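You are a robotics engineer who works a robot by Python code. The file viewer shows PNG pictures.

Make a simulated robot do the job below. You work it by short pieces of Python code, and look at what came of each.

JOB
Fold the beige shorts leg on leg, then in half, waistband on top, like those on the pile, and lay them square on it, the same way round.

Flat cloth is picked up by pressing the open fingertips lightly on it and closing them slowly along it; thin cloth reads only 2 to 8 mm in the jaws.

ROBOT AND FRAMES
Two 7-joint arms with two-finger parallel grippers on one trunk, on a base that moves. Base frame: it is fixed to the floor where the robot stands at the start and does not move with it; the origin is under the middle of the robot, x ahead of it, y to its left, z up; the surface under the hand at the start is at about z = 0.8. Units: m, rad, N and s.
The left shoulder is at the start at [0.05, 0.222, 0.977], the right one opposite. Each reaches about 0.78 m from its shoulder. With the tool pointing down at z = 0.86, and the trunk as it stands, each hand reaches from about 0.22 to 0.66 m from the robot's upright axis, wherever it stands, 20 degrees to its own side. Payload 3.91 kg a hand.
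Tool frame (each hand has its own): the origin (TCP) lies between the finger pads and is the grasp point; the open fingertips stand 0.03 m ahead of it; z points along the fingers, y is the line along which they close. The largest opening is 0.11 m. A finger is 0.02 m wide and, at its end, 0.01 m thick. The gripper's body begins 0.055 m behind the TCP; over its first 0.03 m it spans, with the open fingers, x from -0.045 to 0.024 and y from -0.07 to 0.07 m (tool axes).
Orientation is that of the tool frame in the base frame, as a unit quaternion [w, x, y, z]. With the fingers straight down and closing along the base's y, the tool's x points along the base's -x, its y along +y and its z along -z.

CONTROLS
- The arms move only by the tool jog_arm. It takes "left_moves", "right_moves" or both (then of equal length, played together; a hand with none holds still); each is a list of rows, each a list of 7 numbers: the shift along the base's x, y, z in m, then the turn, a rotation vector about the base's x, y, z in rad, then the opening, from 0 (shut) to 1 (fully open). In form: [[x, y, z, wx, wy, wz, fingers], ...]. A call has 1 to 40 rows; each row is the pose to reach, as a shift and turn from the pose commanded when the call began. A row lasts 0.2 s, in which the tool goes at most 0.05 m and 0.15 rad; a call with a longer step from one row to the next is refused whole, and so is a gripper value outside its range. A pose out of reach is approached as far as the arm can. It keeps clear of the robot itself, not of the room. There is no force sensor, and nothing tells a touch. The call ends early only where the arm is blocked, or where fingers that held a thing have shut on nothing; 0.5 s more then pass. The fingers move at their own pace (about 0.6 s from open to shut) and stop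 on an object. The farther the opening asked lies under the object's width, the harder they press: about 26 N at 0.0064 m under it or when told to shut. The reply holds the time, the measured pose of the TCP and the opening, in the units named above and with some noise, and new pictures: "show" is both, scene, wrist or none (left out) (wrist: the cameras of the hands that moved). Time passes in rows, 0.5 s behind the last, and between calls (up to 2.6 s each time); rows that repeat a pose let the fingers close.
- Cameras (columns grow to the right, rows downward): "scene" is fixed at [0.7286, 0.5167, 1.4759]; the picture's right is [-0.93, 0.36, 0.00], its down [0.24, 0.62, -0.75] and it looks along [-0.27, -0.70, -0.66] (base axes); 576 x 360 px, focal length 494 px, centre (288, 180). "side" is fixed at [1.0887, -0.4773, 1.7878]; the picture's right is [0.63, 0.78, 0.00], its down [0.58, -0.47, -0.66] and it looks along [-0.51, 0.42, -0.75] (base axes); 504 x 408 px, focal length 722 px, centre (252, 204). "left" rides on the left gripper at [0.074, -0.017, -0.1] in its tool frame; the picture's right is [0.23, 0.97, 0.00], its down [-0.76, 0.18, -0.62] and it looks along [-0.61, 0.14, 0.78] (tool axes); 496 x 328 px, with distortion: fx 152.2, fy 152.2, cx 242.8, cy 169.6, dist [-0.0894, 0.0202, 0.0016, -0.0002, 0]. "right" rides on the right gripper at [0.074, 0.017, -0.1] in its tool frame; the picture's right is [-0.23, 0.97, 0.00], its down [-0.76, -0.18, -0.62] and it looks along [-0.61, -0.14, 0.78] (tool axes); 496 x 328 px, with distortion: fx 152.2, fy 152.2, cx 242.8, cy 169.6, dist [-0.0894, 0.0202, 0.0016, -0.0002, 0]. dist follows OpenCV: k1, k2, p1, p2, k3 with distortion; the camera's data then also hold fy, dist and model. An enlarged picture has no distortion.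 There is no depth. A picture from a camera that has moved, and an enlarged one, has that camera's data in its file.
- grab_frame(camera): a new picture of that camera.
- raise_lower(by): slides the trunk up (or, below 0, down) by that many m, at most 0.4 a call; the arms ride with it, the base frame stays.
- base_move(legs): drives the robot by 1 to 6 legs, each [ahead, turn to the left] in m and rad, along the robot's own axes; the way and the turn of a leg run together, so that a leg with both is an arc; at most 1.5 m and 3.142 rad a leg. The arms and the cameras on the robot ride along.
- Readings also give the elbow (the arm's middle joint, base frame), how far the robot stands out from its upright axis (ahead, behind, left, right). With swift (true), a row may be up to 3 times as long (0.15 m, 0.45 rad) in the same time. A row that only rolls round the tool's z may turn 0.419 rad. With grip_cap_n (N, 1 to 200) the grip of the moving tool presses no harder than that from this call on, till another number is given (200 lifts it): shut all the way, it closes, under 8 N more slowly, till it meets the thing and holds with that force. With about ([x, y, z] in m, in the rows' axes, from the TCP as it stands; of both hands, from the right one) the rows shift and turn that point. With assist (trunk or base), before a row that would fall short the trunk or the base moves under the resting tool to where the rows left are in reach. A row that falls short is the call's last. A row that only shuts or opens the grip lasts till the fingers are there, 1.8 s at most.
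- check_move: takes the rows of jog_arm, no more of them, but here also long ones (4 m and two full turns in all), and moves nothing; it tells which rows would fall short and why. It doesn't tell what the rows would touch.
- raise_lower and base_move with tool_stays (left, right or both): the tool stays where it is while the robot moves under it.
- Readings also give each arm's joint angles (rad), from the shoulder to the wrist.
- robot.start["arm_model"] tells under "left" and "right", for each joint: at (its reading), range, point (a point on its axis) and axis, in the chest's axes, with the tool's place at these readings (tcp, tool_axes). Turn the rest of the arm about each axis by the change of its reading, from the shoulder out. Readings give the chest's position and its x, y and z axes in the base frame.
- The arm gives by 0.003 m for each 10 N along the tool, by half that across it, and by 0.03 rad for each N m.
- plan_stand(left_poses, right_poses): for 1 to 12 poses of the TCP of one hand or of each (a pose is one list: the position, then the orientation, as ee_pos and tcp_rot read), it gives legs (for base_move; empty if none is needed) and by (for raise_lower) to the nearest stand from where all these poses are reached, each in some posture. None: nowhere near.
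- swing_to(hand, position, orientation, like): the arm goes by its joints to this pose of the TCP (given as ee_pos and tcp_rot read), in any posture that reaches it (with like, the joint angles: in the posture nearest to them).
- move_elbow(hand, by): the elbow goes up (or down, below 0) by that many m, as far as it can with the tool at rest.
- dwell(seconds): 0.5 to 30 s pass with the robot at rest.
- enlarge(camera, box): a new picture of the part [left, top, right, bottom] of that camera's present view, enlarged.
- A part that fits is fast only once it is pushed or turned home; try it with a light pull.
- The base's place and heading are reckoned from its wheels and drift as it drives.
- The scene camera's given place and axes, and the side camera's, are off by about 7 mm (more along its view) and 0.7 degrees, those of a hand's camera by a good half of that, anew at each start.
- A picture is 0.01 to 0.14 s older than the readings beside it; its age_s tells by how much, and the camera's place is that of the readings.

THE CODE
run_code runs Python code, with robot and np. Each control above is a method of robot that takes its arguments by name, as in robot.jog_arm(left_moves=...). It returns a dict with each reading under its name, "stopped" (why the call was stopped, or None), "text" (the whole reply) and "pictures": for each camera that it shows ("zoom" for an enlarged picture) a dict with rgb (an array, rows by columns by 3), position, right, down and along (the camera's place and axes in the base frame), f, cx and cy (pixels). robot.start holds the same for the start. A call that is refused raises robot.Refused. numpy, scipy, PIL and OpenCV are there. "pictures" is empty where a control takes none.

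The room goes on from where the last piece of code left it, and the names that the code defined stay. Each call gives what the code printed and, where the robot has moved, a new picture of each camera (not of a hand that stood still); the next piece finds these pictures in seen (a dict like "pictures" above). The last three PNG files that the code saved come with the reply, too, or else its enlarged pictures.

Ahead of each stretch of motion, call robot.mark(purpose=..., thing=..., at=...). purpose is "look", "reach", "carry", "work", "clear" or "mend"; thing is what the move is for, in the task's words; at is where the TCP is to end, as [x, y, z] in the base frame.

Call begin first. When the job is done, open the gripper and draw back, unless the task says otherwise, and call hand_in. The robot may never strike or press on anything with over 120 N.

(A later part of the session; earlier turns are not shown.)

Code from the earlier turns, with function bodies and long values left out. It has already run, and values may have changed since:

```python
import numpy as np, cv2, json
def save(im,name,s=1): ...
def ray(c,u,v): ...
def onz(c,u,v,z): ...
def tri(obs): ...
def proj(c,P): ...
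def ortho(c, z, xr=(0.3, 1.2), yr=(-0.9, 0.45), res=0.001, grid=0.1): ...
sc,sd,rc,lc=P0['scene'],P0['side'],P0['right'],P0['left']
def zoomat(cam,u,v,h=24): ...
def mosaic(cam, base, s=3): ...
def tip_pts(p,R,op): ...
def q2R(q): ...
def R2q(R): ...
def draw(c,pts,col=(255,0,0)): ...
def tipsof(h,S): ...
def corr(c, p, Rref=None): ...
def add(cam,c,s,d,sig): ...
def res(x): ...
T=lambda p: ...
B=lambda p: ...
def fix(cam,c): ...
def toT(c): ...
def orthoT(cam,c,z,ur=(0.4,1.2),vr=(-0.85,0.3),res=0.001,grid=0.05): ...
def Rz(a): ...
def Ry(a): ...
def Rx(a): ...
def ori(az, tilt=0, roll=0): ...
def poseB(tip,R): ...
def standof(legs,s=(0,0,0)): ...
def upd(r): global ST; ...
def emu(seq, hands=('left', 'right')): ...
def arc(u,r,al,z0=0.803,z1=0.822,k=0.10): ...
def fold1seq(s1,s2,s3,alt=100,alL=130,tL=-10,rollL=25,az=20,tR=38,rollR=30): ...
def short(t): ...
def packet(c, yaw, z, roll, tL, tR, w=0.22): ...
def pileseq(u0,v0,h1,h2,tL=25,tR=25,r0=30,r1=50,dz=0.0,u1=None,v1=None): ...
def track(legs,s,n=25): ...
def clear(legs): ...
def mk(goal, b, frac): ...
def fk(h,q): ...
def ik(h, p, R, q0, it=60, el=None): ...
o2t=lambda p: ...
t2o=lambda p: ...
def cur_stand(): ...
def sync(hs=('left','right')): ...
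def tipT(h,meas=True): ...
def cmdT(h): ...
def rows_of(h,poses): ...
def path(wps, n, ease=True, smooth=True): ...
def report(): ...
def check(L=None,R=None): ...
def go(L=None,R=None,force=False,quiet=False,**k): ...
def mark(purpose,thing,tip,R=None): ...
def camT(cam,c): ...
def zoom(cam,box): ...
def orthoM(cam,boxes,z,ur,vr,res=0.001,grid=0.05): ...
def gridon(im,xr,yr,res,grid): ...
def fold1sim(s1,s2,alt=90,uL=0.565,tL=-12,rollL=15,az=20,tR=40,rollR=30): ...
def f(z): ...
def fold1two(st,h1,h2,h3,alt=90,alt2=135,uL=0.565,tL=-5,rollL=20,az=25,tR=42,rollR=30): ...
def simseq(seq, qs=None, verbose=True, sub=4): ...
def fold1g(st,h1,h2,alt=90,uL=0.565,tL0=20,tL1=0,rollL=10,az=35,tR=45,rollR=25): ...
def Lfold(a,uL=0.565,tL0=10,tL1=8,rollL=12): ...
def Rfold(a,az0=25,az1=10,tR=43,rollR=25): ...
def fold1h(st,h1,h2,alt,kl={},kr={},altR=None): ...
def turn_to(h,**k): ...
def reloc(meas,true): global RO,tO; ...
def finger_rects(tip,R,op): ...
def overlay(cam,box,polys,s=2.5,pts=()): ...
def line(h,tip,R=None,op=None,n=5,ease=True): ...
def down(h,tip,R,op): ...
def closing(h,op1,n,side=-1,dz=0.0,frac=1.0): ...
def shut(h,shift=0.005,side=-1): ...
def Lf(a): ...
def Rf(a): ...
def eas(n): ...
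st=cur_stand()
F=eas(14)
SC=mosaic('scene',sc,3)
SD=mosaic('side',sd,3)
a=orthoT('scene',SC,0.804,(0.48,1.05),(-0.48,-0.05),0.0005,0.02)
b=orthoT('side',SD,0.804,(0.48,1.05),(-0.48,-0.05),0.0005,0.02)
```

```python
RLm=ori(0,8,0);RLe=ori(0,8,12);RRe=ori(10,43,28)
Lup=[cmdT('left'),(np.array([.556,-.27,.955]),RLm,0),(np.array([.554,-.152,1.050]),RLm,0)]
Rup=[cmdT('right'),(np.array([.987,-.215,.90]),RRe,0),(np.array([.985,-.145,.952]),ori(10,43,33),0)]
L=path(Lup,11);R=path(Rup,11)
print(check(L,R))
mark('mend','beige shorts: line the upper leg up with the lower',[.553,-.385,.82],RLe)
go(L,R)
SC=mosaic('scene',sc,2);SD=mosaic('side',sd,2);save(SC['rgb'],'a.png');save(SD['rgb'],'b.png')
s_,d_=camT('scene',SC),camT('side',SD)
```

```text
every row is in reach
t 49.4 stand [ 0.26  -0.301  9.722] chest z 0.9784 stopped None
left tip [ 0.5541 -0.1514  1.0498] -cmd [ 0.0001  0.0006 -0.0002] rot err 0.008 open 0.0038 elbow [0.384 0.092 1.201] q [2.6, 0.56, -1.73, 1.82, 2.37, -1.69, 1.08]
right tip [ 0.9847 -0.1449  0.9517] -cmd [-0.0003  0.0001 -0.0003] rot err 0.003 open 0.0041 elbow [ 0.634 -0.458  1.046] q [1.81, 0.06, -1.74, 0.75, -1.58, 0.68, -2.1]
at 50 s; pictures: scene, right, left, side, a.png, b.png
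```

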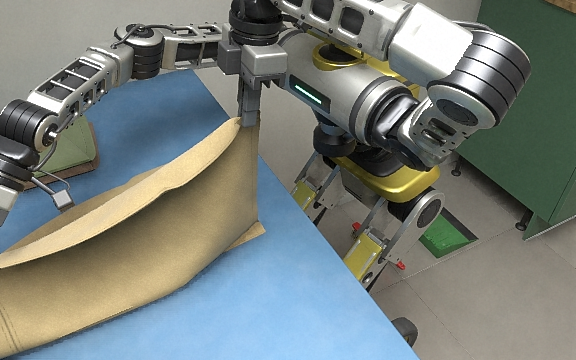

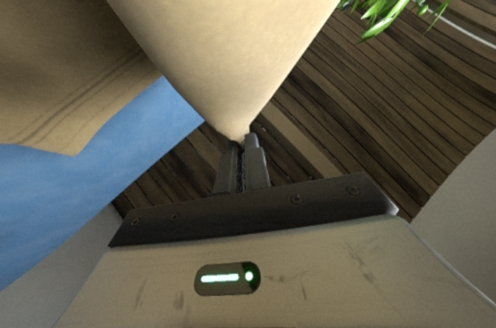

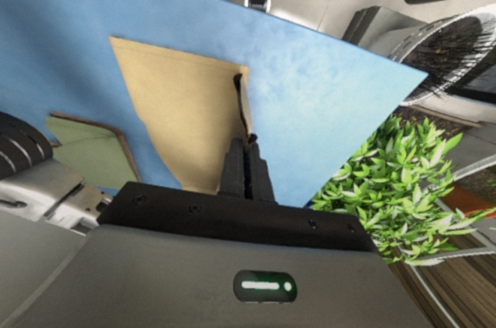

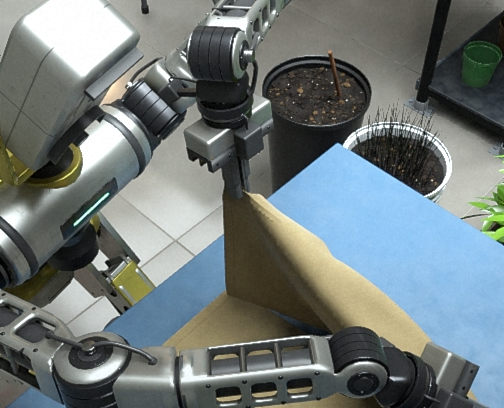

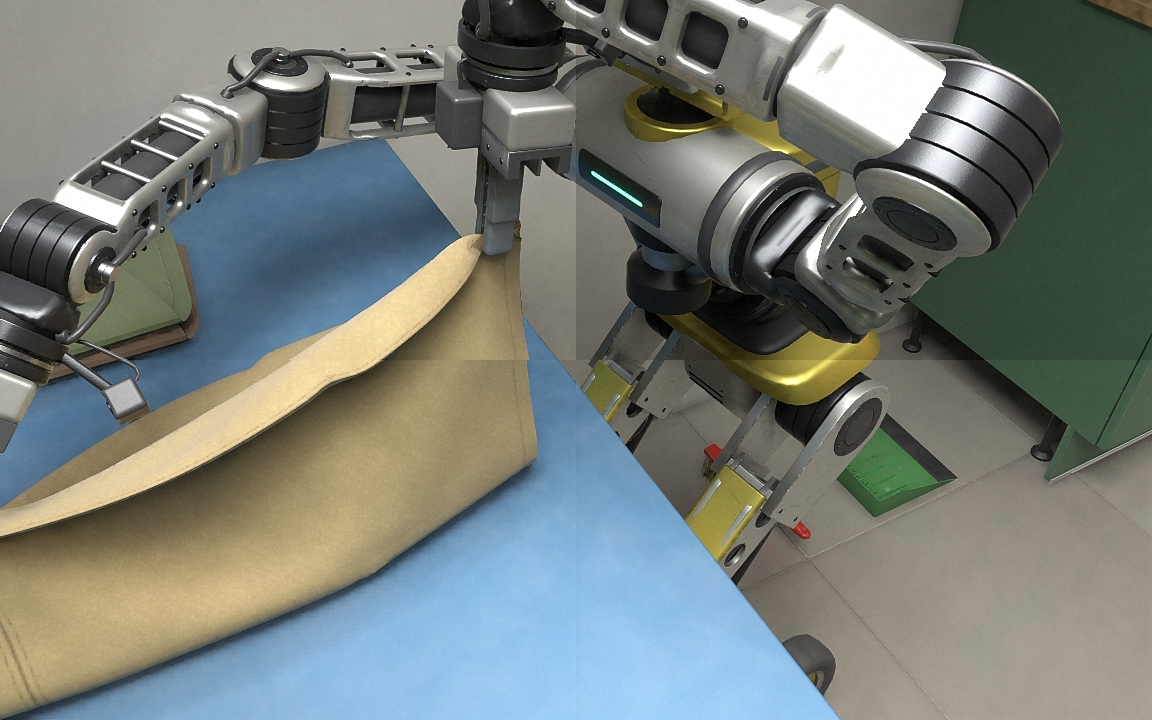

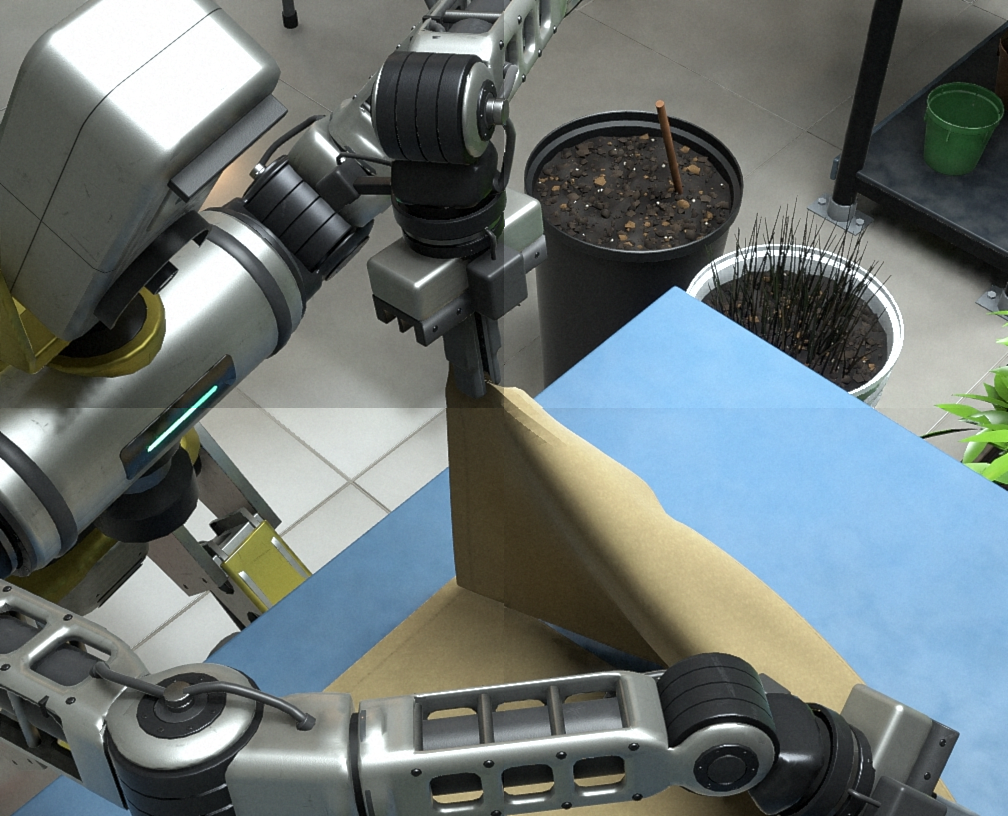

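```python
z1=zoom('scene',[160,190,290,310]);z2=zoom('side',[200,255,330,360]);save(z1['rgb'],'a.png',2);save(z2['rgb'],'b.png',2)
save(orthoM('left',[[100,20,420,240],[200,40,300,160]],0.803,(0.42,0.8),(-0.5,-0.05),0.0005,0.02),'c.png')
print(tri([(camT('scene',sc),257.5,221),(camT('side',sd),227.5,293)]))
```

```text
(array([ 0.53849366, -0.1715181 ,  0.81379558]), [0.002156797154313784, 0.0021567971543138267])
at 52 s; pictures: a.png, b.png, c.png
```

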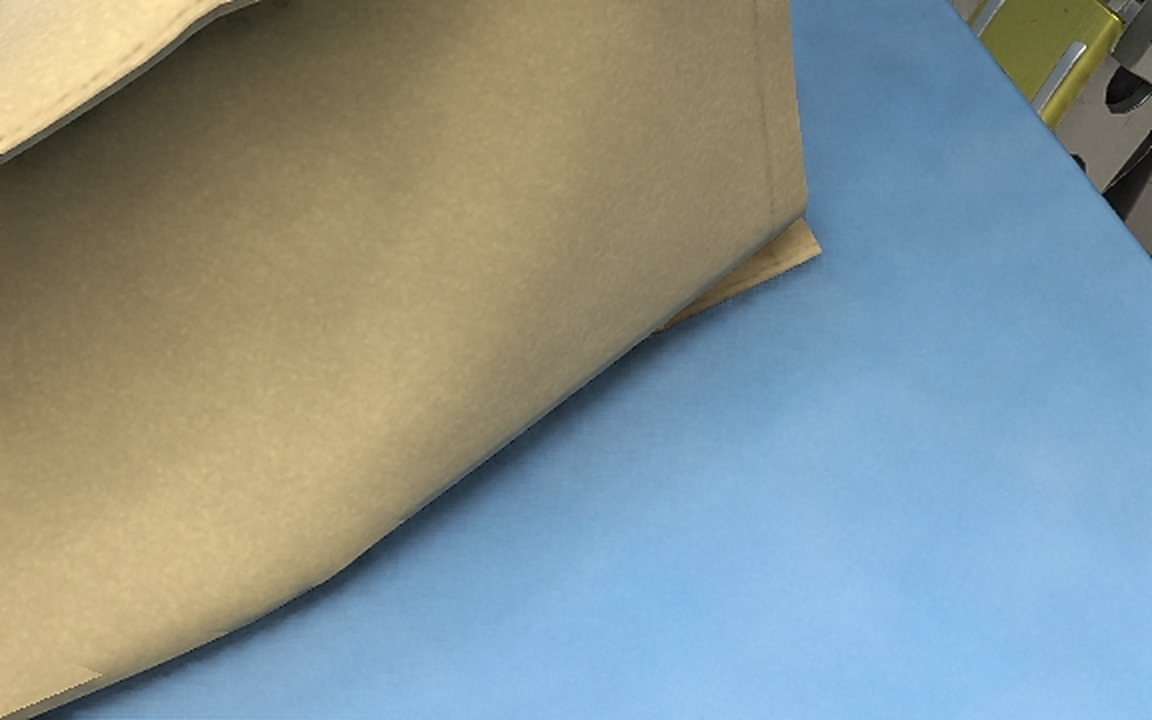

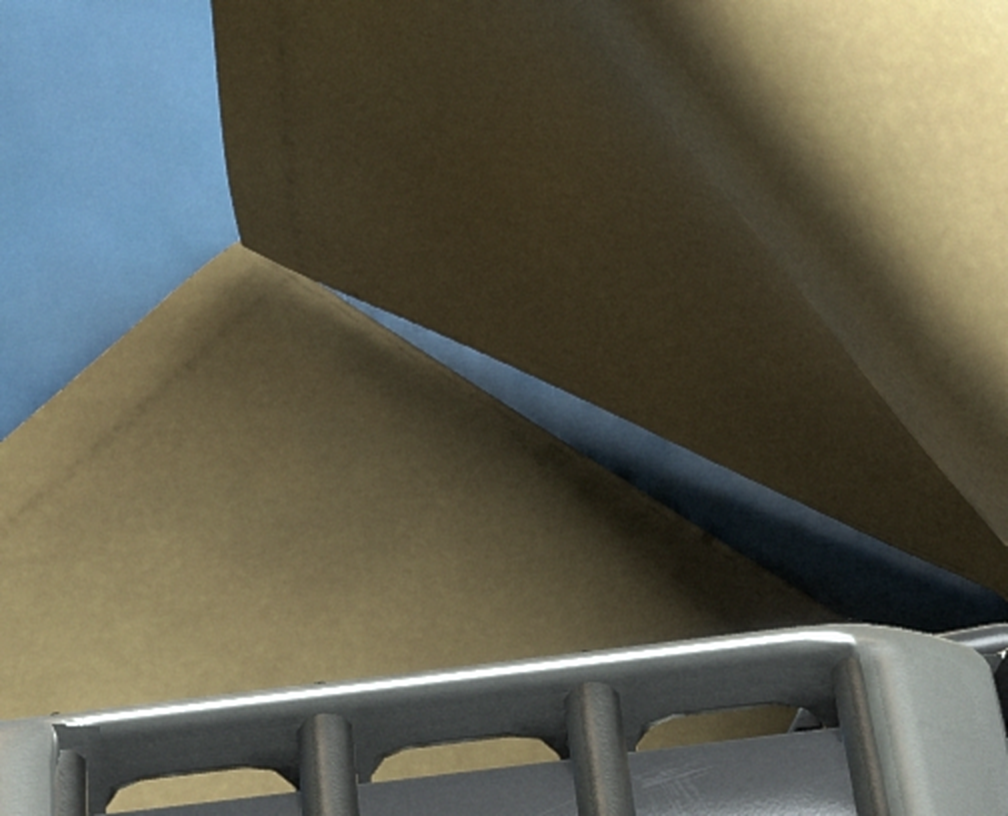

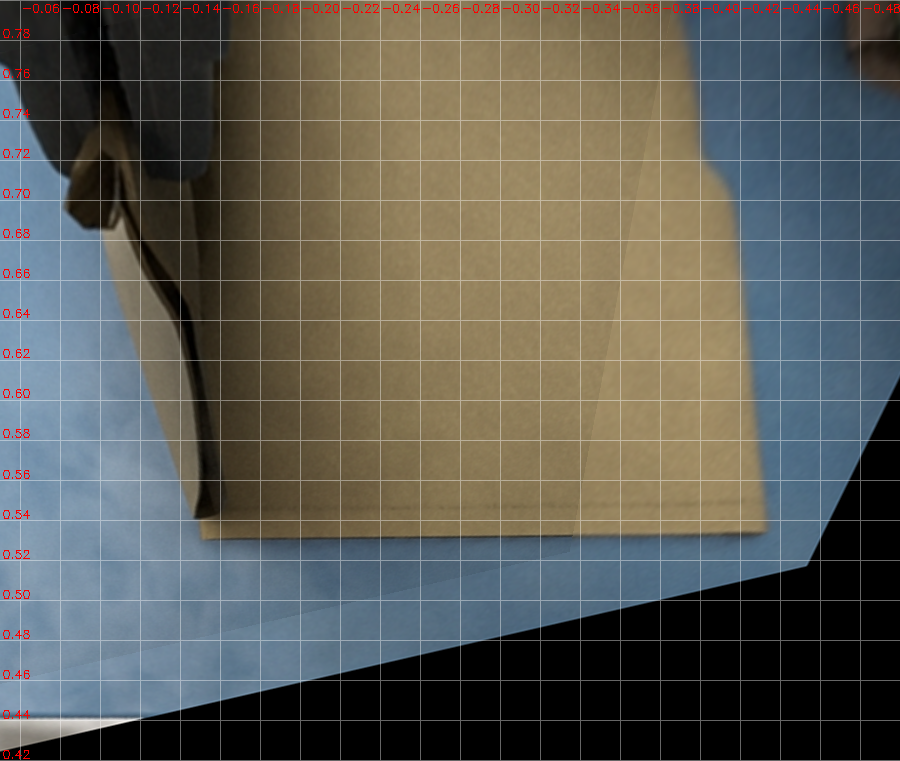

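```python
upd(robot.dwell(seconds=1.5))
def P(u,v,z,R,op=0): return (np.array([u,v,z]),R,op)
L=path([cmdT('left'),P(.553,-.153,1.038,RLm),P(.553,-.178,1.018,RLm),P(.552,-.22,.985,RLm),P(.552,-.30,.905,ori(0,8,4)),P(.552,-.36,.845,ori(0,8,10)),P(.552,-.383,.819,RLe)],20)
R=path([cmdT('right'),P(.986,-.20,.90,ori(10,43,31)),P(.988,-.25,.85,RRe),P(.989,-.273,.825,RRe)],20)
mark('work','beige shorts: lay left leg on right leg',L[-1][0],RLe)
go(L,R)
SC=mosaic('scene',sc,3);SD=mosaic('side',sd,3)
a=orthoT('scene',SC,0.804,(0.48,1.05),(-0.48,-0.05),0.0005,0.02);b=orthoT('side',SD,0.804,(0.48,1.05),(-0.48,-0.05),0.0005,0.02)
save(np.hstack([a,b]),'a.png');save(zoom('scene',[0,110,280,360])['rgb'],'b.png',2)
```

```text
t 58.5 stand [ 0.26  -0.301  9.722] chest z 0.9785 stopped None
left tip [ 0.5519 -0.3828  0.8193] -cmd [-0.0001  0.0002  0.0003] rot err 0.005 open 0.0038 elbow [ 0.526 -0.152  1.113] q [2.1, -0.36, -1.72, 1.59, 1.96, -1.48, 1.66]
right tip [ 0.9886 -0.273   0.8254] -cmd [-0.0004  0.      0.0004] rot err 0.008 open 0.0041 elbow [ 0.639 -0.57   1.009] q [1.71, 0.44, -1.91, 1.15, -1.77, 0.48, -1.99]
at 59 s; pictures: scene, right, left, side, a.png, b.png
```

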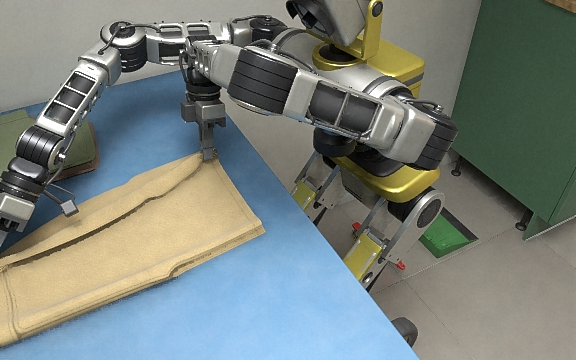

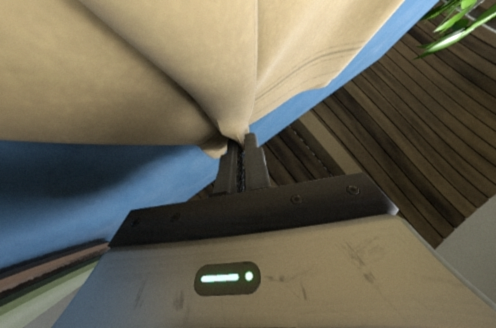

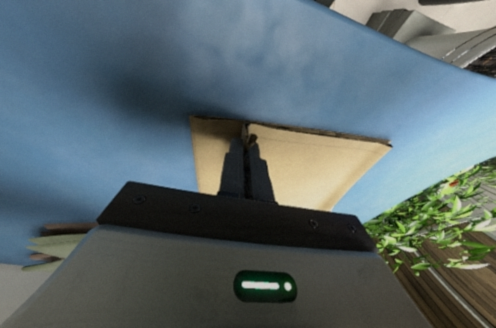

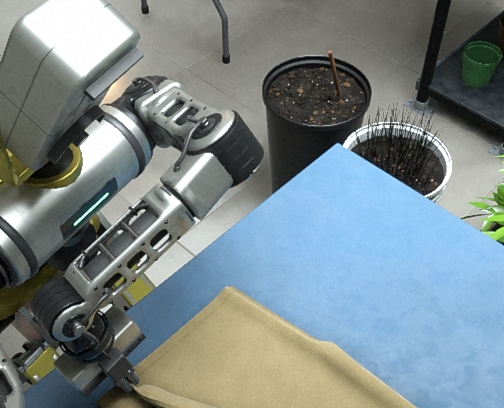

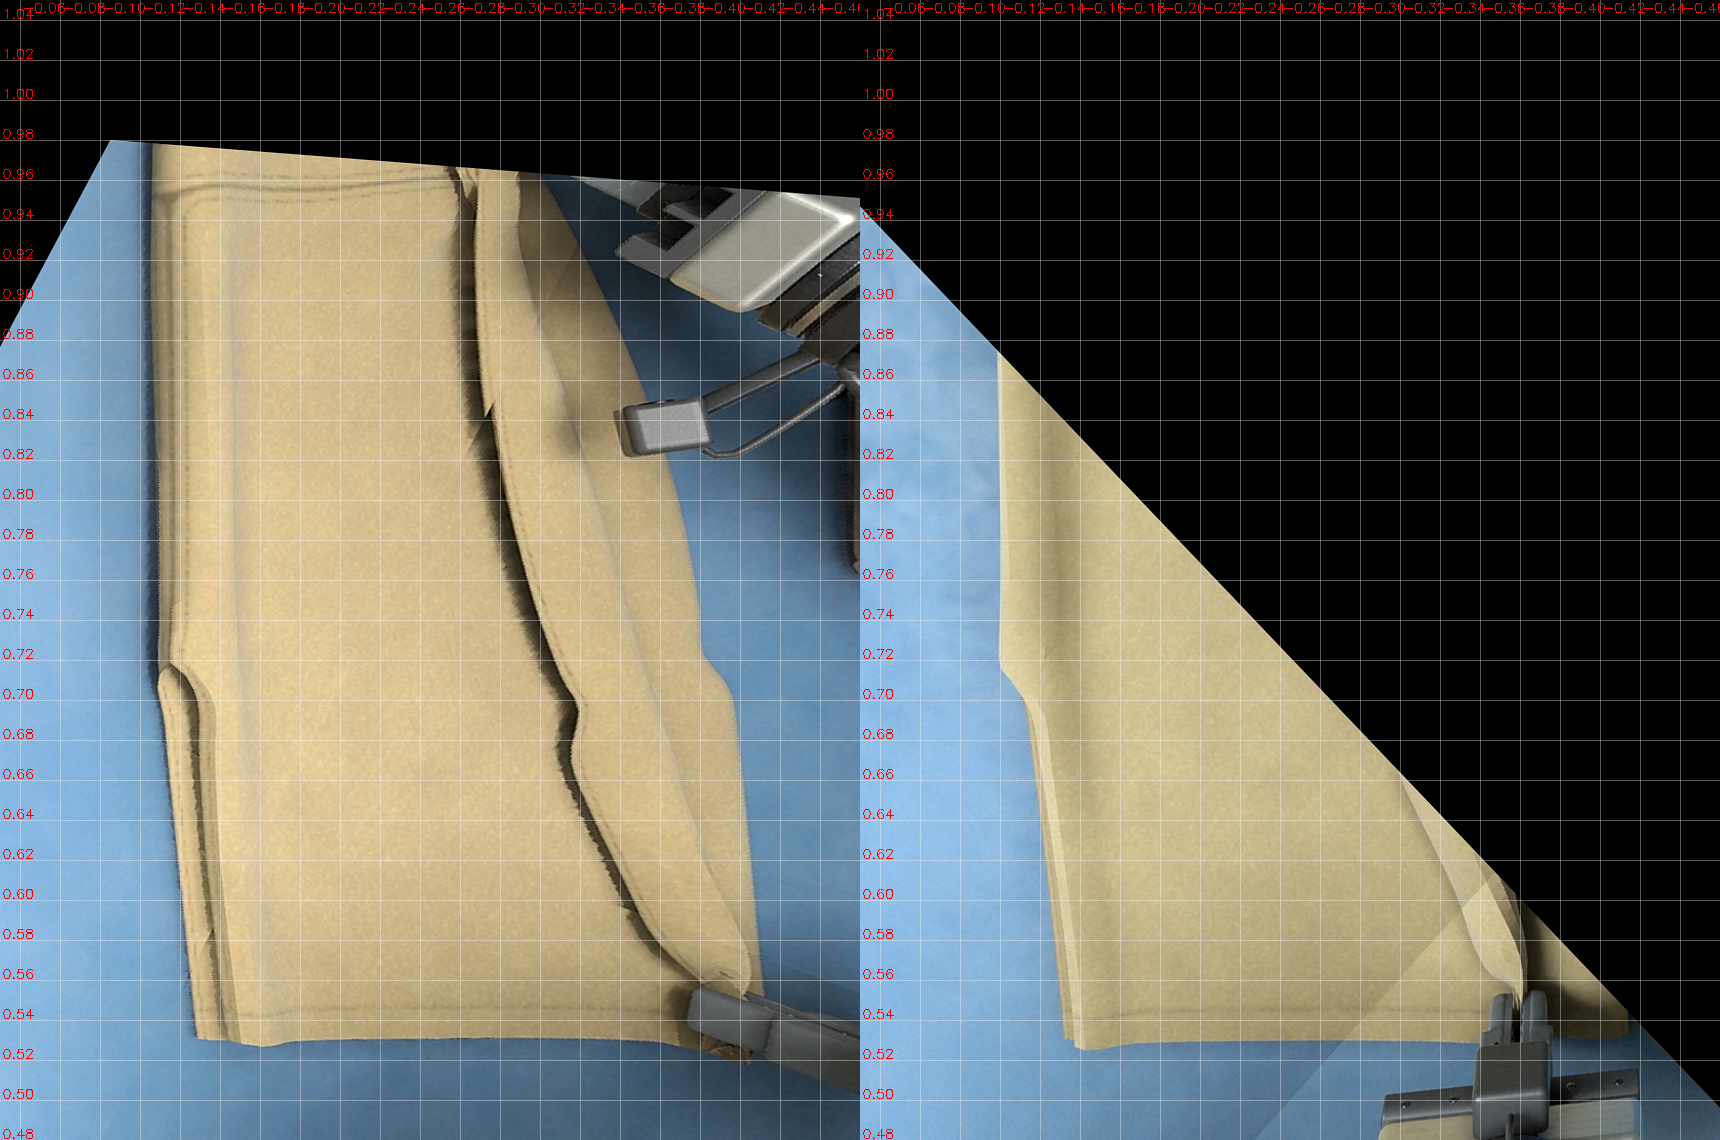

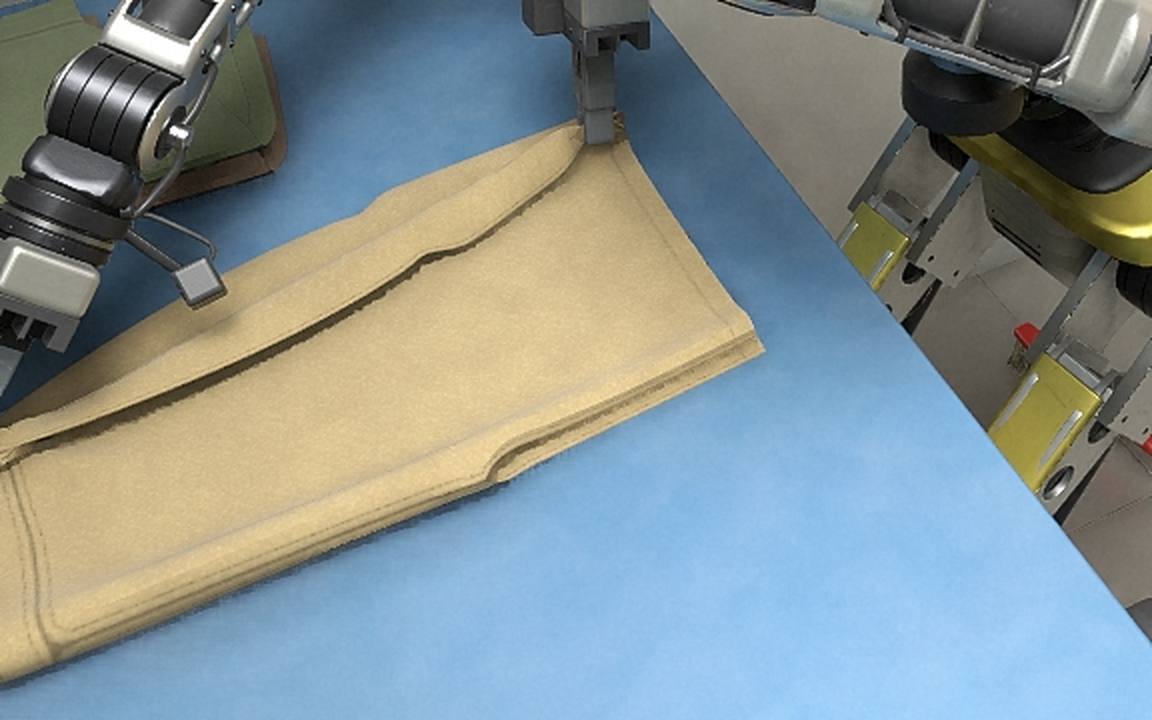

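```python
mark('clear','beige shorts',[.552,-.44,.83],ori(0,8,0))
L=path([cmdT('left'),P(.552,-.392,.819,ori(0,8,9),.03),P(.552,-.412,.818,ori(0,8,4),.06)],6,ease=False)
R=path([cmdT('right'),P(.989,-.282,.826,ori(10,43,24),.03),P(.989,-.302,.828,ori(10,43,16),.06)],6,ease=False)
print(check(L,R))
go(L,R)
save(zoom('scene',[0,110,280,360])['rgb'],'b.png',2)
```

```text
every row is in reach
t 60.7 stand [ 0.26  -0.301  9.722] chest z 0.9784 stopped None
left tip [ 0.5515 -0.4119  0.8182] -cmd [-0.0005  0.0001  0.0002] rot err 0.002 open 0.0597 elbow [ 0.53  -0.147  1.106] q [2.06, -0.34, -1.69, 1.6, 1.91, -1.38, 1.7]
right tip [ 0.9893 -0.302   0.8282] -cmd [0.0003 0.     0.0002] rot err 0.003 open 0.06 elbow [ 0.637 -0.568  1.027] q [1.77, 0.43, -1.96, 1.15, -1.77, 0.64, -2.09]
at 61 s; pictures: scene, right, left, side, b.png
```

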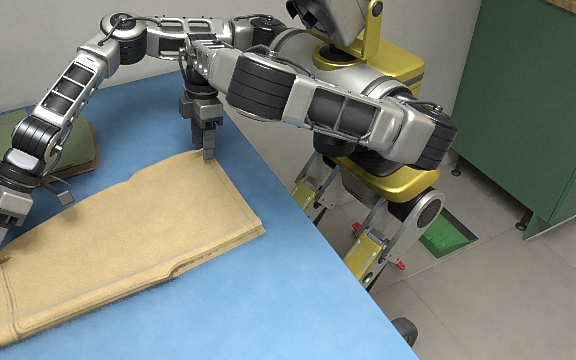

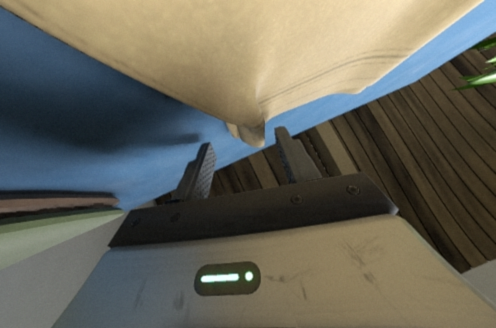

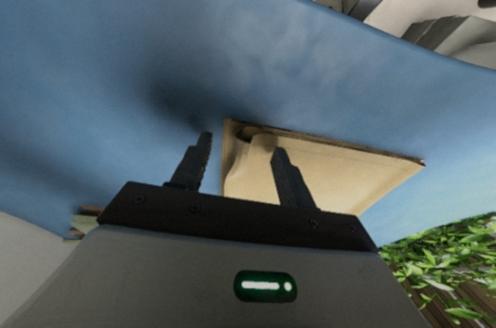

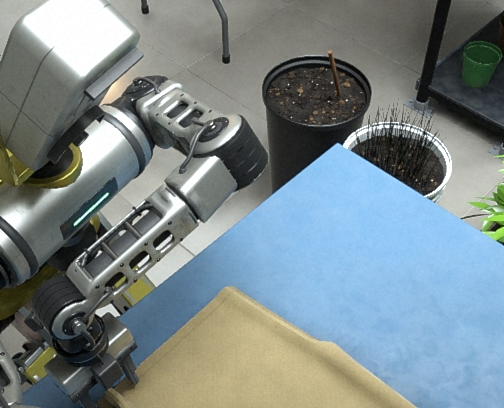

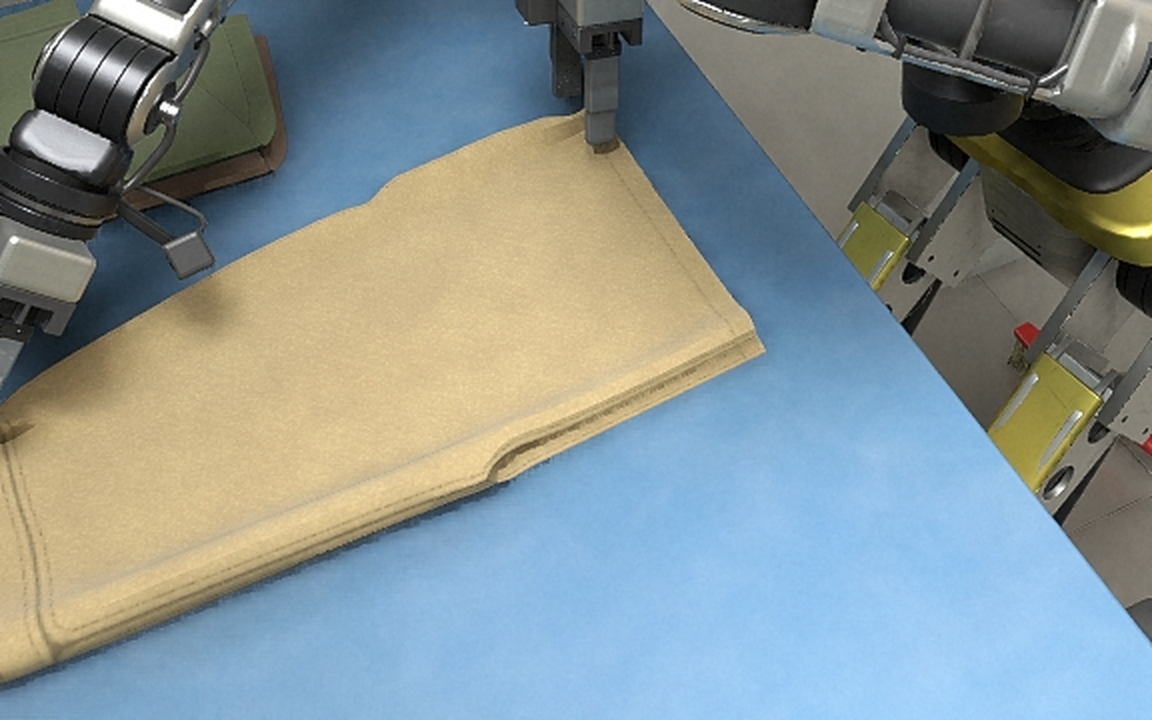

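```python
save(zoom('left',[190,90,320,210])['rgb'],'a.png',2.2);save(zoom('right',[150,70,320,180])['rgb'],'b.png',2.2)
```

```text
at 61 s; pictures: a.png, b.png
```

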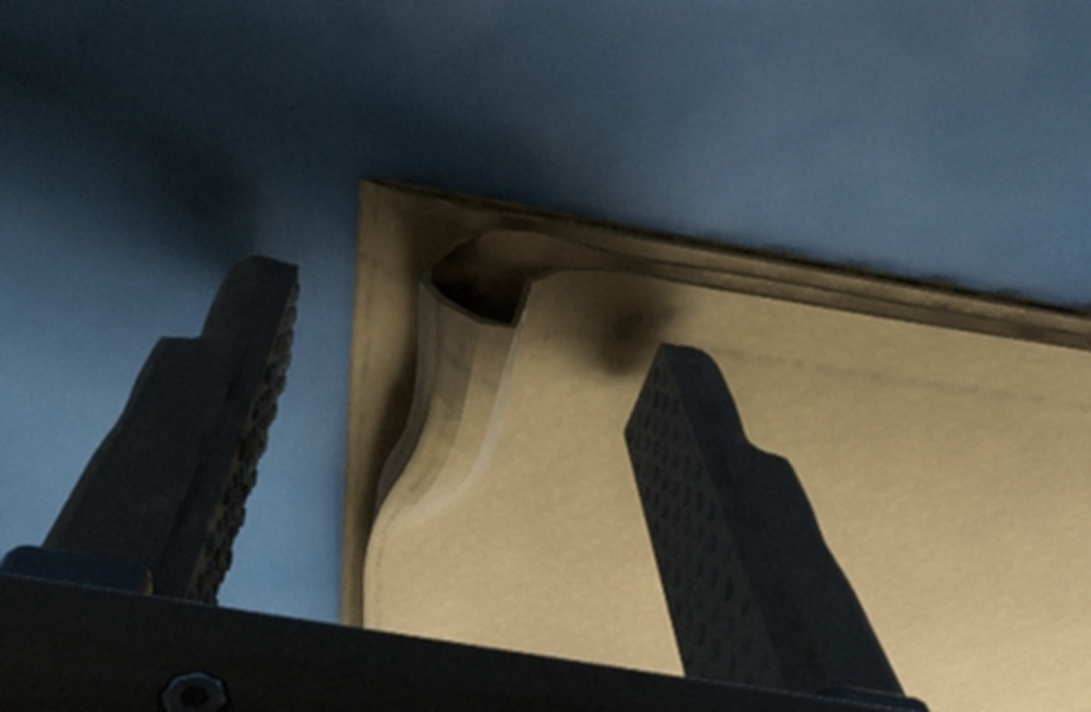

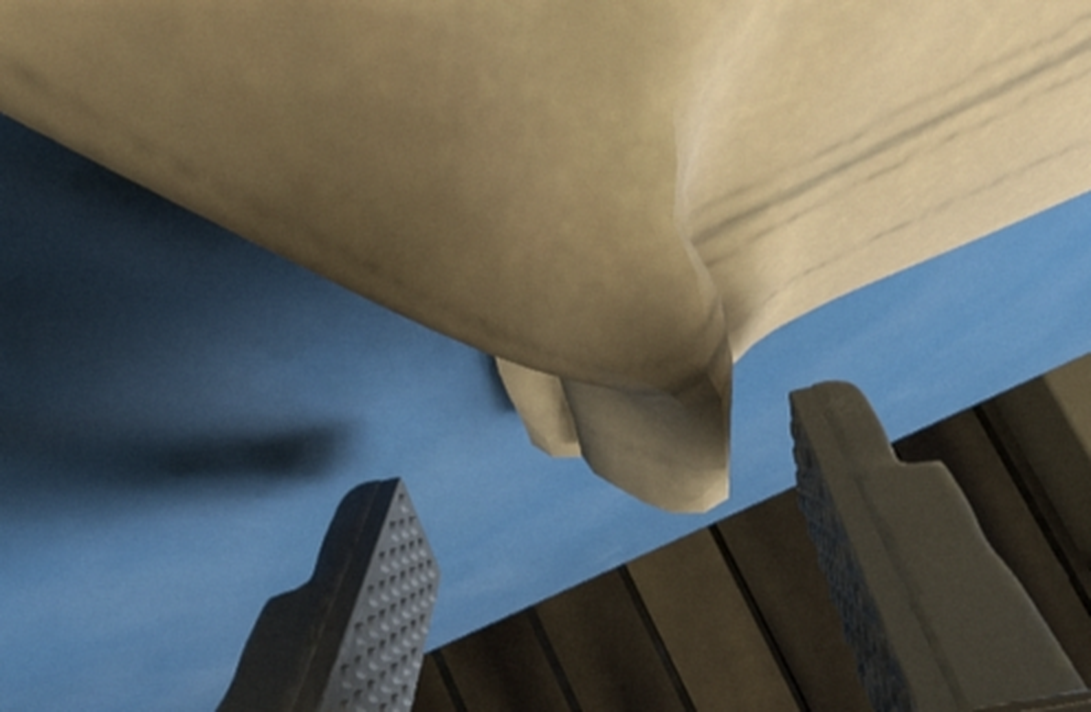

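```python
def wd(h,st,tip,R):
    Rs=Rz(st[2]);sh=Rs@np.array([.05,.222 if h=='left' else -.222,0])+[st[0],st[1],.978+st[3]]
    return np.linalg.norm(np.array(tip)-.22*R[:,2]-sh)
def Rp(yaw,roll,t): return Rz(yaw)@Ry(-roll)@ori(90,t)
for v0 in(-.30,-.33,-.37):
  for uL,tL,tR in((1.013,36,45),(1.005,38,50)):
    best=[]
    for h in range(-70,-29,2):
      for dz in(0.05,.08,.11,.14):
        st=(.248,v0,h,dz)
        d=[wd('left',st,(uL,-.735,1.06),Rp(-90,55,tL)),wd('right',st,(.80,-.735,1.06),Rp(-90,55,tR)),wd('right',st,(.80,-.51,.85),Rp(-90,50,tR))]
        best.append((round(max(d),3),h,dz,np.round(d,3).tolist()))
    print(v0,uL,tL,tR,sorted(best)[:2])
```

```text
-0.3 1.013 36 45 [(np.float64(0.574), -56, 0.11, [0.569, 0.574, 0.574]), (np.float64(0.576), -54, 0.11, [0.576, 0.567, 0.569])]
-0.3 1.005 38 50 [(np.float64(0.563), -56, 0.11, [0.56, 0.563, 0.563]), (np.float64(0.567), -56, 0.08, [0.565, 0.567, 0.556])]
-0.33 1.013 36 45 [(np.float64(0.568), -54, 0.08, [0.561, 0.564, 0.568]), (np.float64(0.568), -52, 0.08, [0.568, 0.558, 0.563])]
-0.33 1.005 38 50 [(np.float64(0.555), -54, 0.08, [0.552, 0.553, 0.555]), (np.float64(0.558), -52, 0.11, [0.555, 0.542, 0.558])]
-0.37 1.013 36 45 [(np.float64(0.563), -50, 0.05, [0.557, 0.551, 0.563]), (np.float64(0.564), -48, 0.05, [0.564, 0.544, 0.559])]
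-0.37 1.005 38 50 [(np.float64(0.549), -50, 0.05, [0.548, 0.538, 0.549]), (np.float64(0.55), -48, 0.08, [0.549, 0.526, 0.55])]
at 61 s; pictures: none, as the robot has not moved
```

```python
FL=np.diag([-1.,-1,1])
def Rq(yaw,roll,t): return Rz(yaw)@Ry(-roll)@ori(90,t)@FL
W=0.199
def pk(c,yaw,z,roll,tL,tR):
    d=Rz(yaw)@np.array([0,W/2,0]);c=np.array([c[0],c[1],z])
    return (c+d,Rq(yaw,roll,tL)),(c-d,Rq(yaw,roll,tR))
def seq2(h1=-18,h2=-56,dz=.10,u0=.246,v0=-.302,tl=20,tr=33,tL=38,tR=50,cm=(.78,-.17),ym=-35):
    s1=np.array([u0,v0,h1,dz]);s2=np.array([u0,v0,h2,dz]);c0=(.75,-.27)
    seq=[(s1,*pk(c0,0,.93,0,tl,tr)),(s1,*pk(c0,0,.808,0,tl,tr)),(s1,*pk(c0,0,.92,0,tl,tr)),(s1,*pk(c0,0,1.04,0,tl,tr))]
    seq+=[(s1,*pk(cm,ym,1.08,15,30,42))]
    c=s2[:2]+(Rz(h2-h1)@np.array([cm[0]-u0,cm[1]-v0,0]))[:2];y=ym+h2-h1
    e=np.array([.905,-.735])
    for f in(.5,1): seq+=[(s2,*pk(c+(e-c)*f,y+(-90-y)*f,1.08-.015*f,15+40*f,30+(tL-30)*f,42+(tR-42)*f))]
    for f in(.33,.66,1): seq+=[(s2,*pk((.905,-.735+.225*f),-90,1.065-.215*f,55-5*f,tL,tR))]
    seq+=[(s2,*pk((.905,-.43),-90,.87,50,tL,tR))]
    return seq,c
for kw in[{},dict(h1=-14),dict(h1=-22),dict(h2=-58),dict(h2=-54),dict(dz=.12)]:
    s,c=seq2(**kw);print(kw,np.round(c,2),short(emu(s)))
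simseq(seq2()[0]);
```

```text
{} [ 0.75 -0.53] [('right hand', 'row 9: joint 2 at its end (1 is at the shoulder); short by 0.103 m')]
{'h1': -14} [ 0.73 -0.56] [('right hand', 'row 9: joint 2 at its end (1 is at the shoulder); short by 0.103 m')]
{'h1': -22} [ 0.76 -0.49] [('right hand', 'row 9: joint 2 at its end (1 is at the shoulder); short by 0.103 m')]
{'h2': -58} [ 0.74 -0.54] [('right hand', 'row 7: joint 2 at its end (1 is at the shoulder); short by 0.011 m')]
{'h2': -54} [ 0.76 -0.51] [('right hand', 'row 9: joint 2 at its end (1 is at the shoulder); short by 0.048 m')]
{'dz': 0.12} [ 0.75 -0.53] [('right hand', 'row 9: joint 2 at its end (1 is at the shoulder); short by 0.104 m')]
 -18  l e0.000 d0.416 el[0.62, 0.01, 1.16] q[2.0, 0.8, -1.9, 1.7, 1.7, -1.8, -0.4] r e0.000 d0.528 el[0.5, -0.64, 1.11] q[1.7, 0.1, -1.7, 1.0, -0.9, 1.3, -1.1]
 -18  l e0.000 d0.417 el[0.64, 0.0, 1.11] q[1.7, 0.8, -2.0, 1.7, 1.5, -1.6, -0.3] r e0.000 d0.534 el[0.5, -0.63, 1.05] q[1.5, 0.1, -1.7, 1.0, -1.0, 1.1, -1.2]
 -18  l e0.000 d0.415 el[0.63, 0.01, 1.15] q[1.9, 0.8, -1.9, 1.7, 1.7, -1.8, -0.4] r e0.000 d0.527 el[0.5, -0.64, 1.11] q[1.7, 0.1, -1.7, 1.0, -0.9, 1.2, -1.1]
 -18  l e0.000 d0.445 el[0.61, 0.0, 1.21] q[2.2, 0.7, -1.9, 1.6, 1.8, -2.0, -0.5] r e0.000 d0.546 el[0.5, -0.61, 1.17] q[1.9, 0.1, -1.6, 0.9, -0.8, 1.5, -1.0]
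 -18  l e0.000 d0.417 el[0.57, 0.08, 1.19] q[2.3, 1.0, -1.9, 1.7, 1.4, -1.7, -1.2] r e0.000 d0.449 el[0.45, -0.59, 1.27] q[2.3, 0.0, -1.8, 1.5, -1.2, 0.7, 0.2]
 -56  l e0.000 d0.476 el[0.74, -0.25, 1.17] q[2.1, 0.9, -1.9, 1.4, 1.2, -1.2, -1.3] r e0.000 d0.497 el[0.28, -0.61, 1.26] q[2.3, -0.2, -2.1, 1.3, -1.5, 0.6, 0.3]
 -56  l e0.000 d0.562 el[0.72, -0.35, 1.13] q[1.8, 0.6, -1.8, 0.7, 1.3, -0.6, -1.5] r e0.034 d0.571 el[0.34, -0.61, 1.15] q[1.9, -0.4, -1.9, 0.6, -2.0, 0.7, 0.0]
 -56  l e0.000 d0.511 el[0.75, -0.26, 1.11] q[1.8, 0.9, -1.9, 1.2, 1.0, -0.6, -1.2] r e0.035 d0.552 el[0.35, -0.62, 1.1] q[1.6, -0.4, -1.7, 0.8, -2.5, 0.9, 0.3]
 -56  l e0.000 d0.474 el[0.76, -0.19, 1.09] q[1.7, 1.1, -1.9, 1.4, 0.8, -0.5, -1.0] r e0.095 d0.545 el[0.34, -0.61, 1.03] q[1.4, -0.4, -1.6, 0.9, -2.8, 1.0, 0.4]
 -56  l e0.000 d0.455 el[0.75, -0.14, 1.07] q[1.5, 1.3, -1.9, 1.5, 0.5, -0.4, -0.8] r e0.183 d0.546 el[0.34, -0.61, 1.0] q[1.3, -0.4, -1.8, 0.9, -2.8, 1.1, 0.6]
 -56  l e0.000 d0.429 el[0.72, -0.07, 1.07] q[1.6, 1.6, -1.9, 1.6, 0.7, -0.3, -1.1] r e0.255 d0.535 el[0.34, -0.61, 1.0] q[1.3, -0.4, -1.8, 1.0, -2.8, 1.3, 0.6]
at 61 s; pictures: scene, side
```

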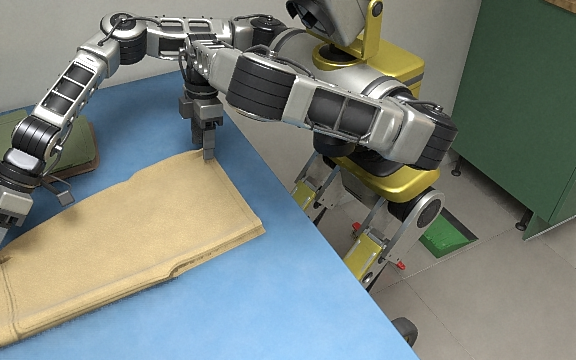

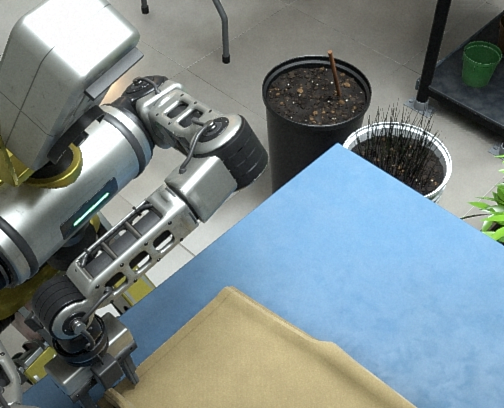

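```python
def lay(s,vs=-.732,zs=1.06,uc=.903,rL=(60,50),rR=(42,45),tL=38,tR=(55,50)):
    # s from 0 (ends touch) to 1 (fold down)
    v=vs+(-.512-vs)*s;z=zs+(.85-zs)*s;m=lambda a:a[0]+(a[1]-a[0])*s
    return (np.array([uc+W/2,v,z]),Rq(-90,m(rL),tL)),(np.array([uc-W/2,v,z]),Rq(-90,m(rR),m(tR)))
def seq3(h1=-18,h2=-53,h3=-35,sm=.45,dz=.10,u0=.247,v0=-.303,tl=20,tr=33,cm=(.78,-.19),ym=-35,**k):
    s1=np.array([u0,v0,h1,dz]);s2=np.array([u0,v0,h2,dz]);s3=np.array([u0,v0,h3,dz]);c0=(.75,-.27)
    seq=[(s1,*pk(c0,0,.93,0,tl,tr)),(s1,*pk(c0,0,.808,0,tl,tr)),(s1,*pk(c0,0,1.04,0,tl,tr))]
    seq+=[(s1,*pk(cm,ym,1.08,15,30,42))]
    seq+=[(s2,*lay(0,**k)),(s2,*lay(sm/2,**k)),(s2,*lay(sm,**k)),(s3,*lay(sm,**k)),(s3,*lay((sm+1)/2,**k)),(s3,*lay(1,**k))]
    L,R=lay(1,**k);seq+=[(s3,(L[0]-.07*L[1][:,2],L[1]),(R[0]-.07*R[1][:,2],R[1]))]
    return seq
for kw in[{},dict(h2=-51),dict(h2=-55),dict(h3=-38),dict(h3=-33),dict(dz=.08),dict(dz=.12),dict(v0=-.29),dict(u0=.237),dict(vs=-.745),dict(v0=-.33,h2=-50,h3=-33)]:
    print(kw,short(emu(seq3(**kw))))
simseq(seq3());
```

```text
{} OK
{'h2': -51} OK
{'h2': -55} OK
{'h3': -38} OK
{'h3': -33} OK
{'dz': 0.08} OK
{'dz': 0.12} OK
{'v0': -0.29} OK
{'u0': 0.237} OK
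{'vs': -0.745} OK
{'v0': -0.33, 'h2': -50, 'h3': -33} OK
 -18  l e0.000 d0.415 el[0.62, 0.01, 1.16] q[2.0, 0.8, -1.9, 1.7, 1.7, -1.8, -0.4] r e0.000 d0.527 el[0.5, -0.64, 1.11] q[1.7, 0.1, -1.7, 1.0, -0.9, 1.2, -1.0]
 -18  l e0.000 d0.416 el[0.64, 0.0, 1.11] q[1.7, 0.8, -2.0, 1.7, 1.5, -1.6, -0.3] r e0.000 d0.533 el[0.5, -0.63, 1.05] q[1.5, 0.1, -1.7, 1.0, -1.0, 1.1, -1.2]
 -18  l e0.000 d0.444 el[0.61, 0.0, 1.21] q[2.2, 0.7, -1.9, 1.6, 1.9, -2.0, -0.5] r e0.000 d0.546 el[0.5, -0.62, 1.17] q[1.9, 0.1, -1.6, 0.9, -0.8, 1.5, -1.0]
 -18  l e0.000 d0.419 el[0.58, 0.06, 1.2] q[2.3, 0.9, -1.9, 1.7, 1.4, -1.7, -1.2] r e0.000 d0.441 el[0.44, -0.61, 1.27] q[2.3, 0.1, -1.8, 1.6, -1.2, 0.7, 0.2]
 -53  l e0.000 d0.560 el[0.72, -0.33, 1.12] q[1.8, 0.5, -1.8, 0.7, 1.2, -0.5, -1.4] r e0.000 d0.556 el[0.34, -0.62, 1.19] q[2.0, -0.3, -2.2, 0.8, -1.6, 0.5, 0.2]
 -53  l e0.000 d0.527 el[0.74, -0.28, 1.11] q[1.7, 0.8, -1.8, 1.0, 1.0, -0.5, -1.1] r e0.000 d0.540 el[0.35, -0.6, 1.19] q[2.0, -0.4, -2.3, 0.9, -1.9, 0.5, 0.6]
 -53  l e0.000 d0.499 el[0.75, -0.23, 1.1] q[1.7, 0.9, -1.8, 1.2, 0.9, -0.5, -1.0] r e0.002 d0.533 el[0.36, -0.61, 1.14] q[1.8, -0.4, -2.1, 1.0, -2.3, 0.7, 0.7]
 -35  l e0.000 d0.566 el[0.69, -0.26, 1.09] q[1.6, 0.3, -1.8, 0.7, 1.4, -0.4, -1.5] r e0.000 d0.469 el[0.4, -0.67, 1.18] q[2.0, 0.0, -2.1, 1.4, -2.4, 0.9, 0.9]
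 -35  l e0.000 d0.538 el[0.71, -0.2, 1.08] q[1.6, 0.5, -1.9, 1.0, 1.1, -0.3, -1.2] r e0.000 d0.478 el[0.43, -0.63, 1.14] q[1.8, -0.1, -2.2, 1.4, -2.4, 1.1, 1.1]
 -35  l e0.000 d0.520 el[0.71, -0.15, 1.05] q[1.5, 0.7, -1.9, 1.1, 0.8, -0.3, -1.1] r e0.000 d0.502 el[0.45, -0.58, 1.1] q[1.7, -0.3, -2.2, 1.2, -2.5, 1.1, 1.1]
 -35  l e0.000 d0.457 el[0.71, -0.08, 1.07] q[1.6, 0.9, -1.8, 1.5, 0.7, -0.5, -1.0] r e0.000 d0.452 el[0.44, -0.58, 1.14] q[1.8, -0.3, -2.1, 1.5, -2.4, 1.3, 1.2]
at 61 s; pictures: scene, side
```

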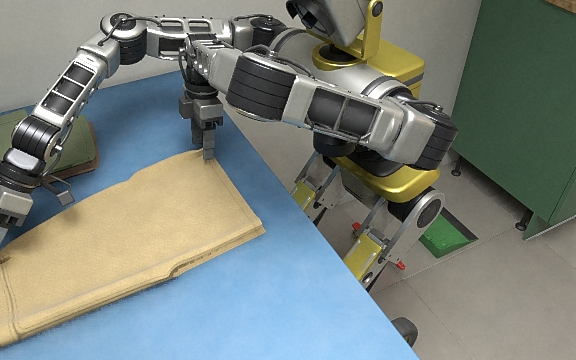

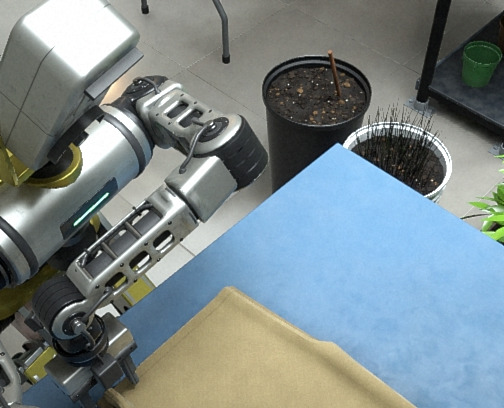

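```python
def ride(pose,sfrom,sto):
    # pose held at stand sfrom, as it is when the robot stands at sto
    D=Rz(sto[2]-sfrom[2]);p=D@(np.array(pose[0])-[sfrom[0],sfrom[1],0])+[sto[0],sto[1],0]
    return (p,D@pose[1])
mark('clear','beige shorts',[.552,-.412,.918])
r=upd(robot.raise_lower(by=0.10));sync();report()
S1=np.array([.246,-.303,-18]);OP2=0.075
Lp,Rp_=pk((.75,-.27),0,.93,0,20,33)
st=cur_stand();La,Ra=ride(Lp,S1,st),ride(Rp_,S1,st);print(La[0],Ra[0])
L=path([cmdT('left'),(*La,OP2)],18);R=path([cmdT('right'),(*Ra,OP2)],18)
print(check(L,R))
```

```text
t 62.5 stand [ 0.26  -0.301  9.722] chest z 1.077 stopped None
left tip [ 0.5521 -0.4121  0.9174] -cmd [0. 0. 0.] rot err 0.000 open 0.0597 elbow [ 0.529 -0.148  1.208] q [2.08, -0.34, -1.7, 1.59, 1.92, -1.37, 1.69]
right tip [ 0.9889 -0.3018  0.9269] -cmd [0. 0. 0.] rot err 0.000 open 0.06 elbow [ 0.636 -0.568  1.128] q [1.78, 0.43, -1.98, 1.16, -1.76, 0.63, -2.08]
[0.64485014 0.05025075 0.93      ] [ 0.73742207 -0.12590668  0.93      ]
every row is in reach
at 62 s; pictures: scene, right, left, side
```

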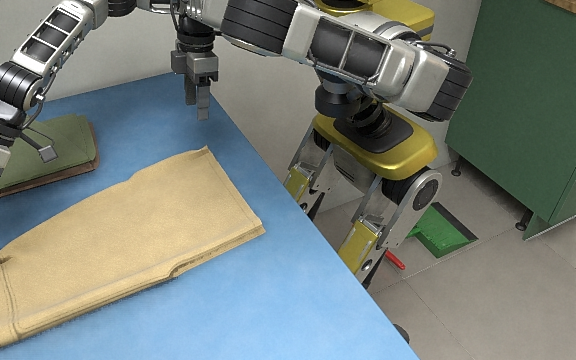

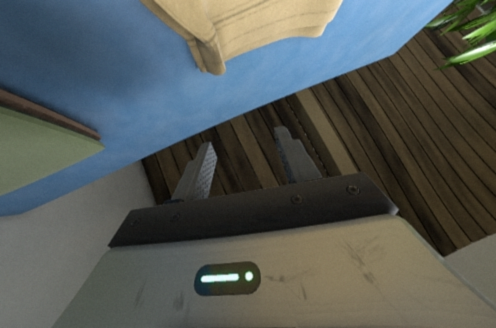

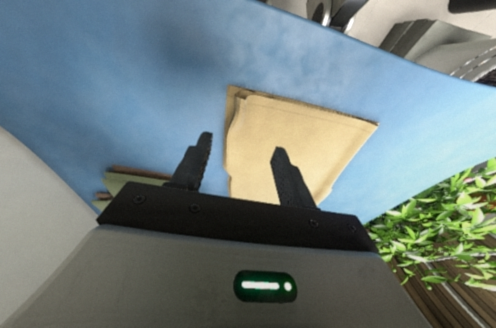

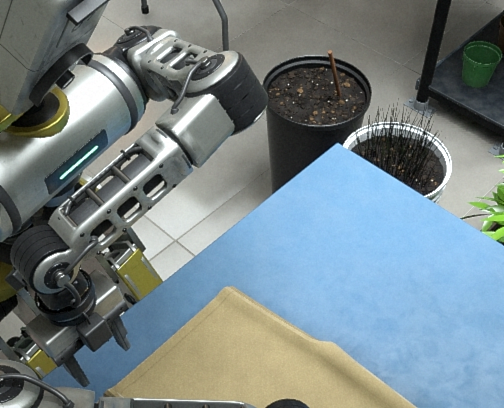

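```python
a=orthoM('left',[[100,20,420,240],[200,70,330,210]],0.804,(0.42,1.1),(-0.55,-0.05),0.0007,0.02)
b=orthoM('right',[[0,0,400,200],[130,0,350,100]],0.806,(0.42,1.1),(-0.55,-0.05),0.0007,0.02)
save(np.hstack([a,b]),'a.png');save(zoom('right',[150,0,270,90])['rgb'],'b.png',2)
SCf=mosaic('scene',sc,3);SDf=mosaic('side',sd,3)
mark('reach','beige shorts, middle line',Lp[0]-[0,0,.122],Lp[1])
go(L,R)
r=upd(robot.base_move(legs=[[-0.014,float(np.radians(-18-cur_stand()[2]))]]));print(r['stopped']);sync();report()
```

```text
t 66.4 stand [ 0.26  -0.301  9.722] chest z 1.0777 stopped None
left tip [0.6442 0.0506 0.9309] -cmd [-0.0007  0.0004  0.0009] rot err 0.004 open 0.0748 elbow [0.447 0.155 1.158] q [1.96, 0.77, -1.91, 1.7, 1.71, -1.8, -0.4]
right tip [ 0.7374 -0.1259  0.9309] -cmd [-0.0001  0.0001  0.0009] rot err 0.003 open 0.0742 elbow [ 0.642 -0.478  1.113] q [1.7, 0.13, -1.66, 1.06, -0.94, 1.25, -1.04]
None
t 68.3 stand [  0.247  -0.301 -17.321] chest z 1.0777 stopped None
left tip [ 0.7489 -0.1626  0.9307] -cmd [0. 0. 0.] rot err 0.000 open 0.0748 elbow [0.622 0.02  1.158] q [1.96, 0.77, -1.91, 1.7, 1.71, -1.8, -0.39]
right tip [ 0.7502 -0.3627  0.9313] -cmd [0. 0. 0.] rot err 0.000 open 0.0742 elbow [ 0.505 -0.633  1.112] q [1.69, 0.13, -1.66, 1.06, -0.94, 1.26, -1.04]
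at 68 s; pictures: scene, right, left, side, a.png, b.png
```

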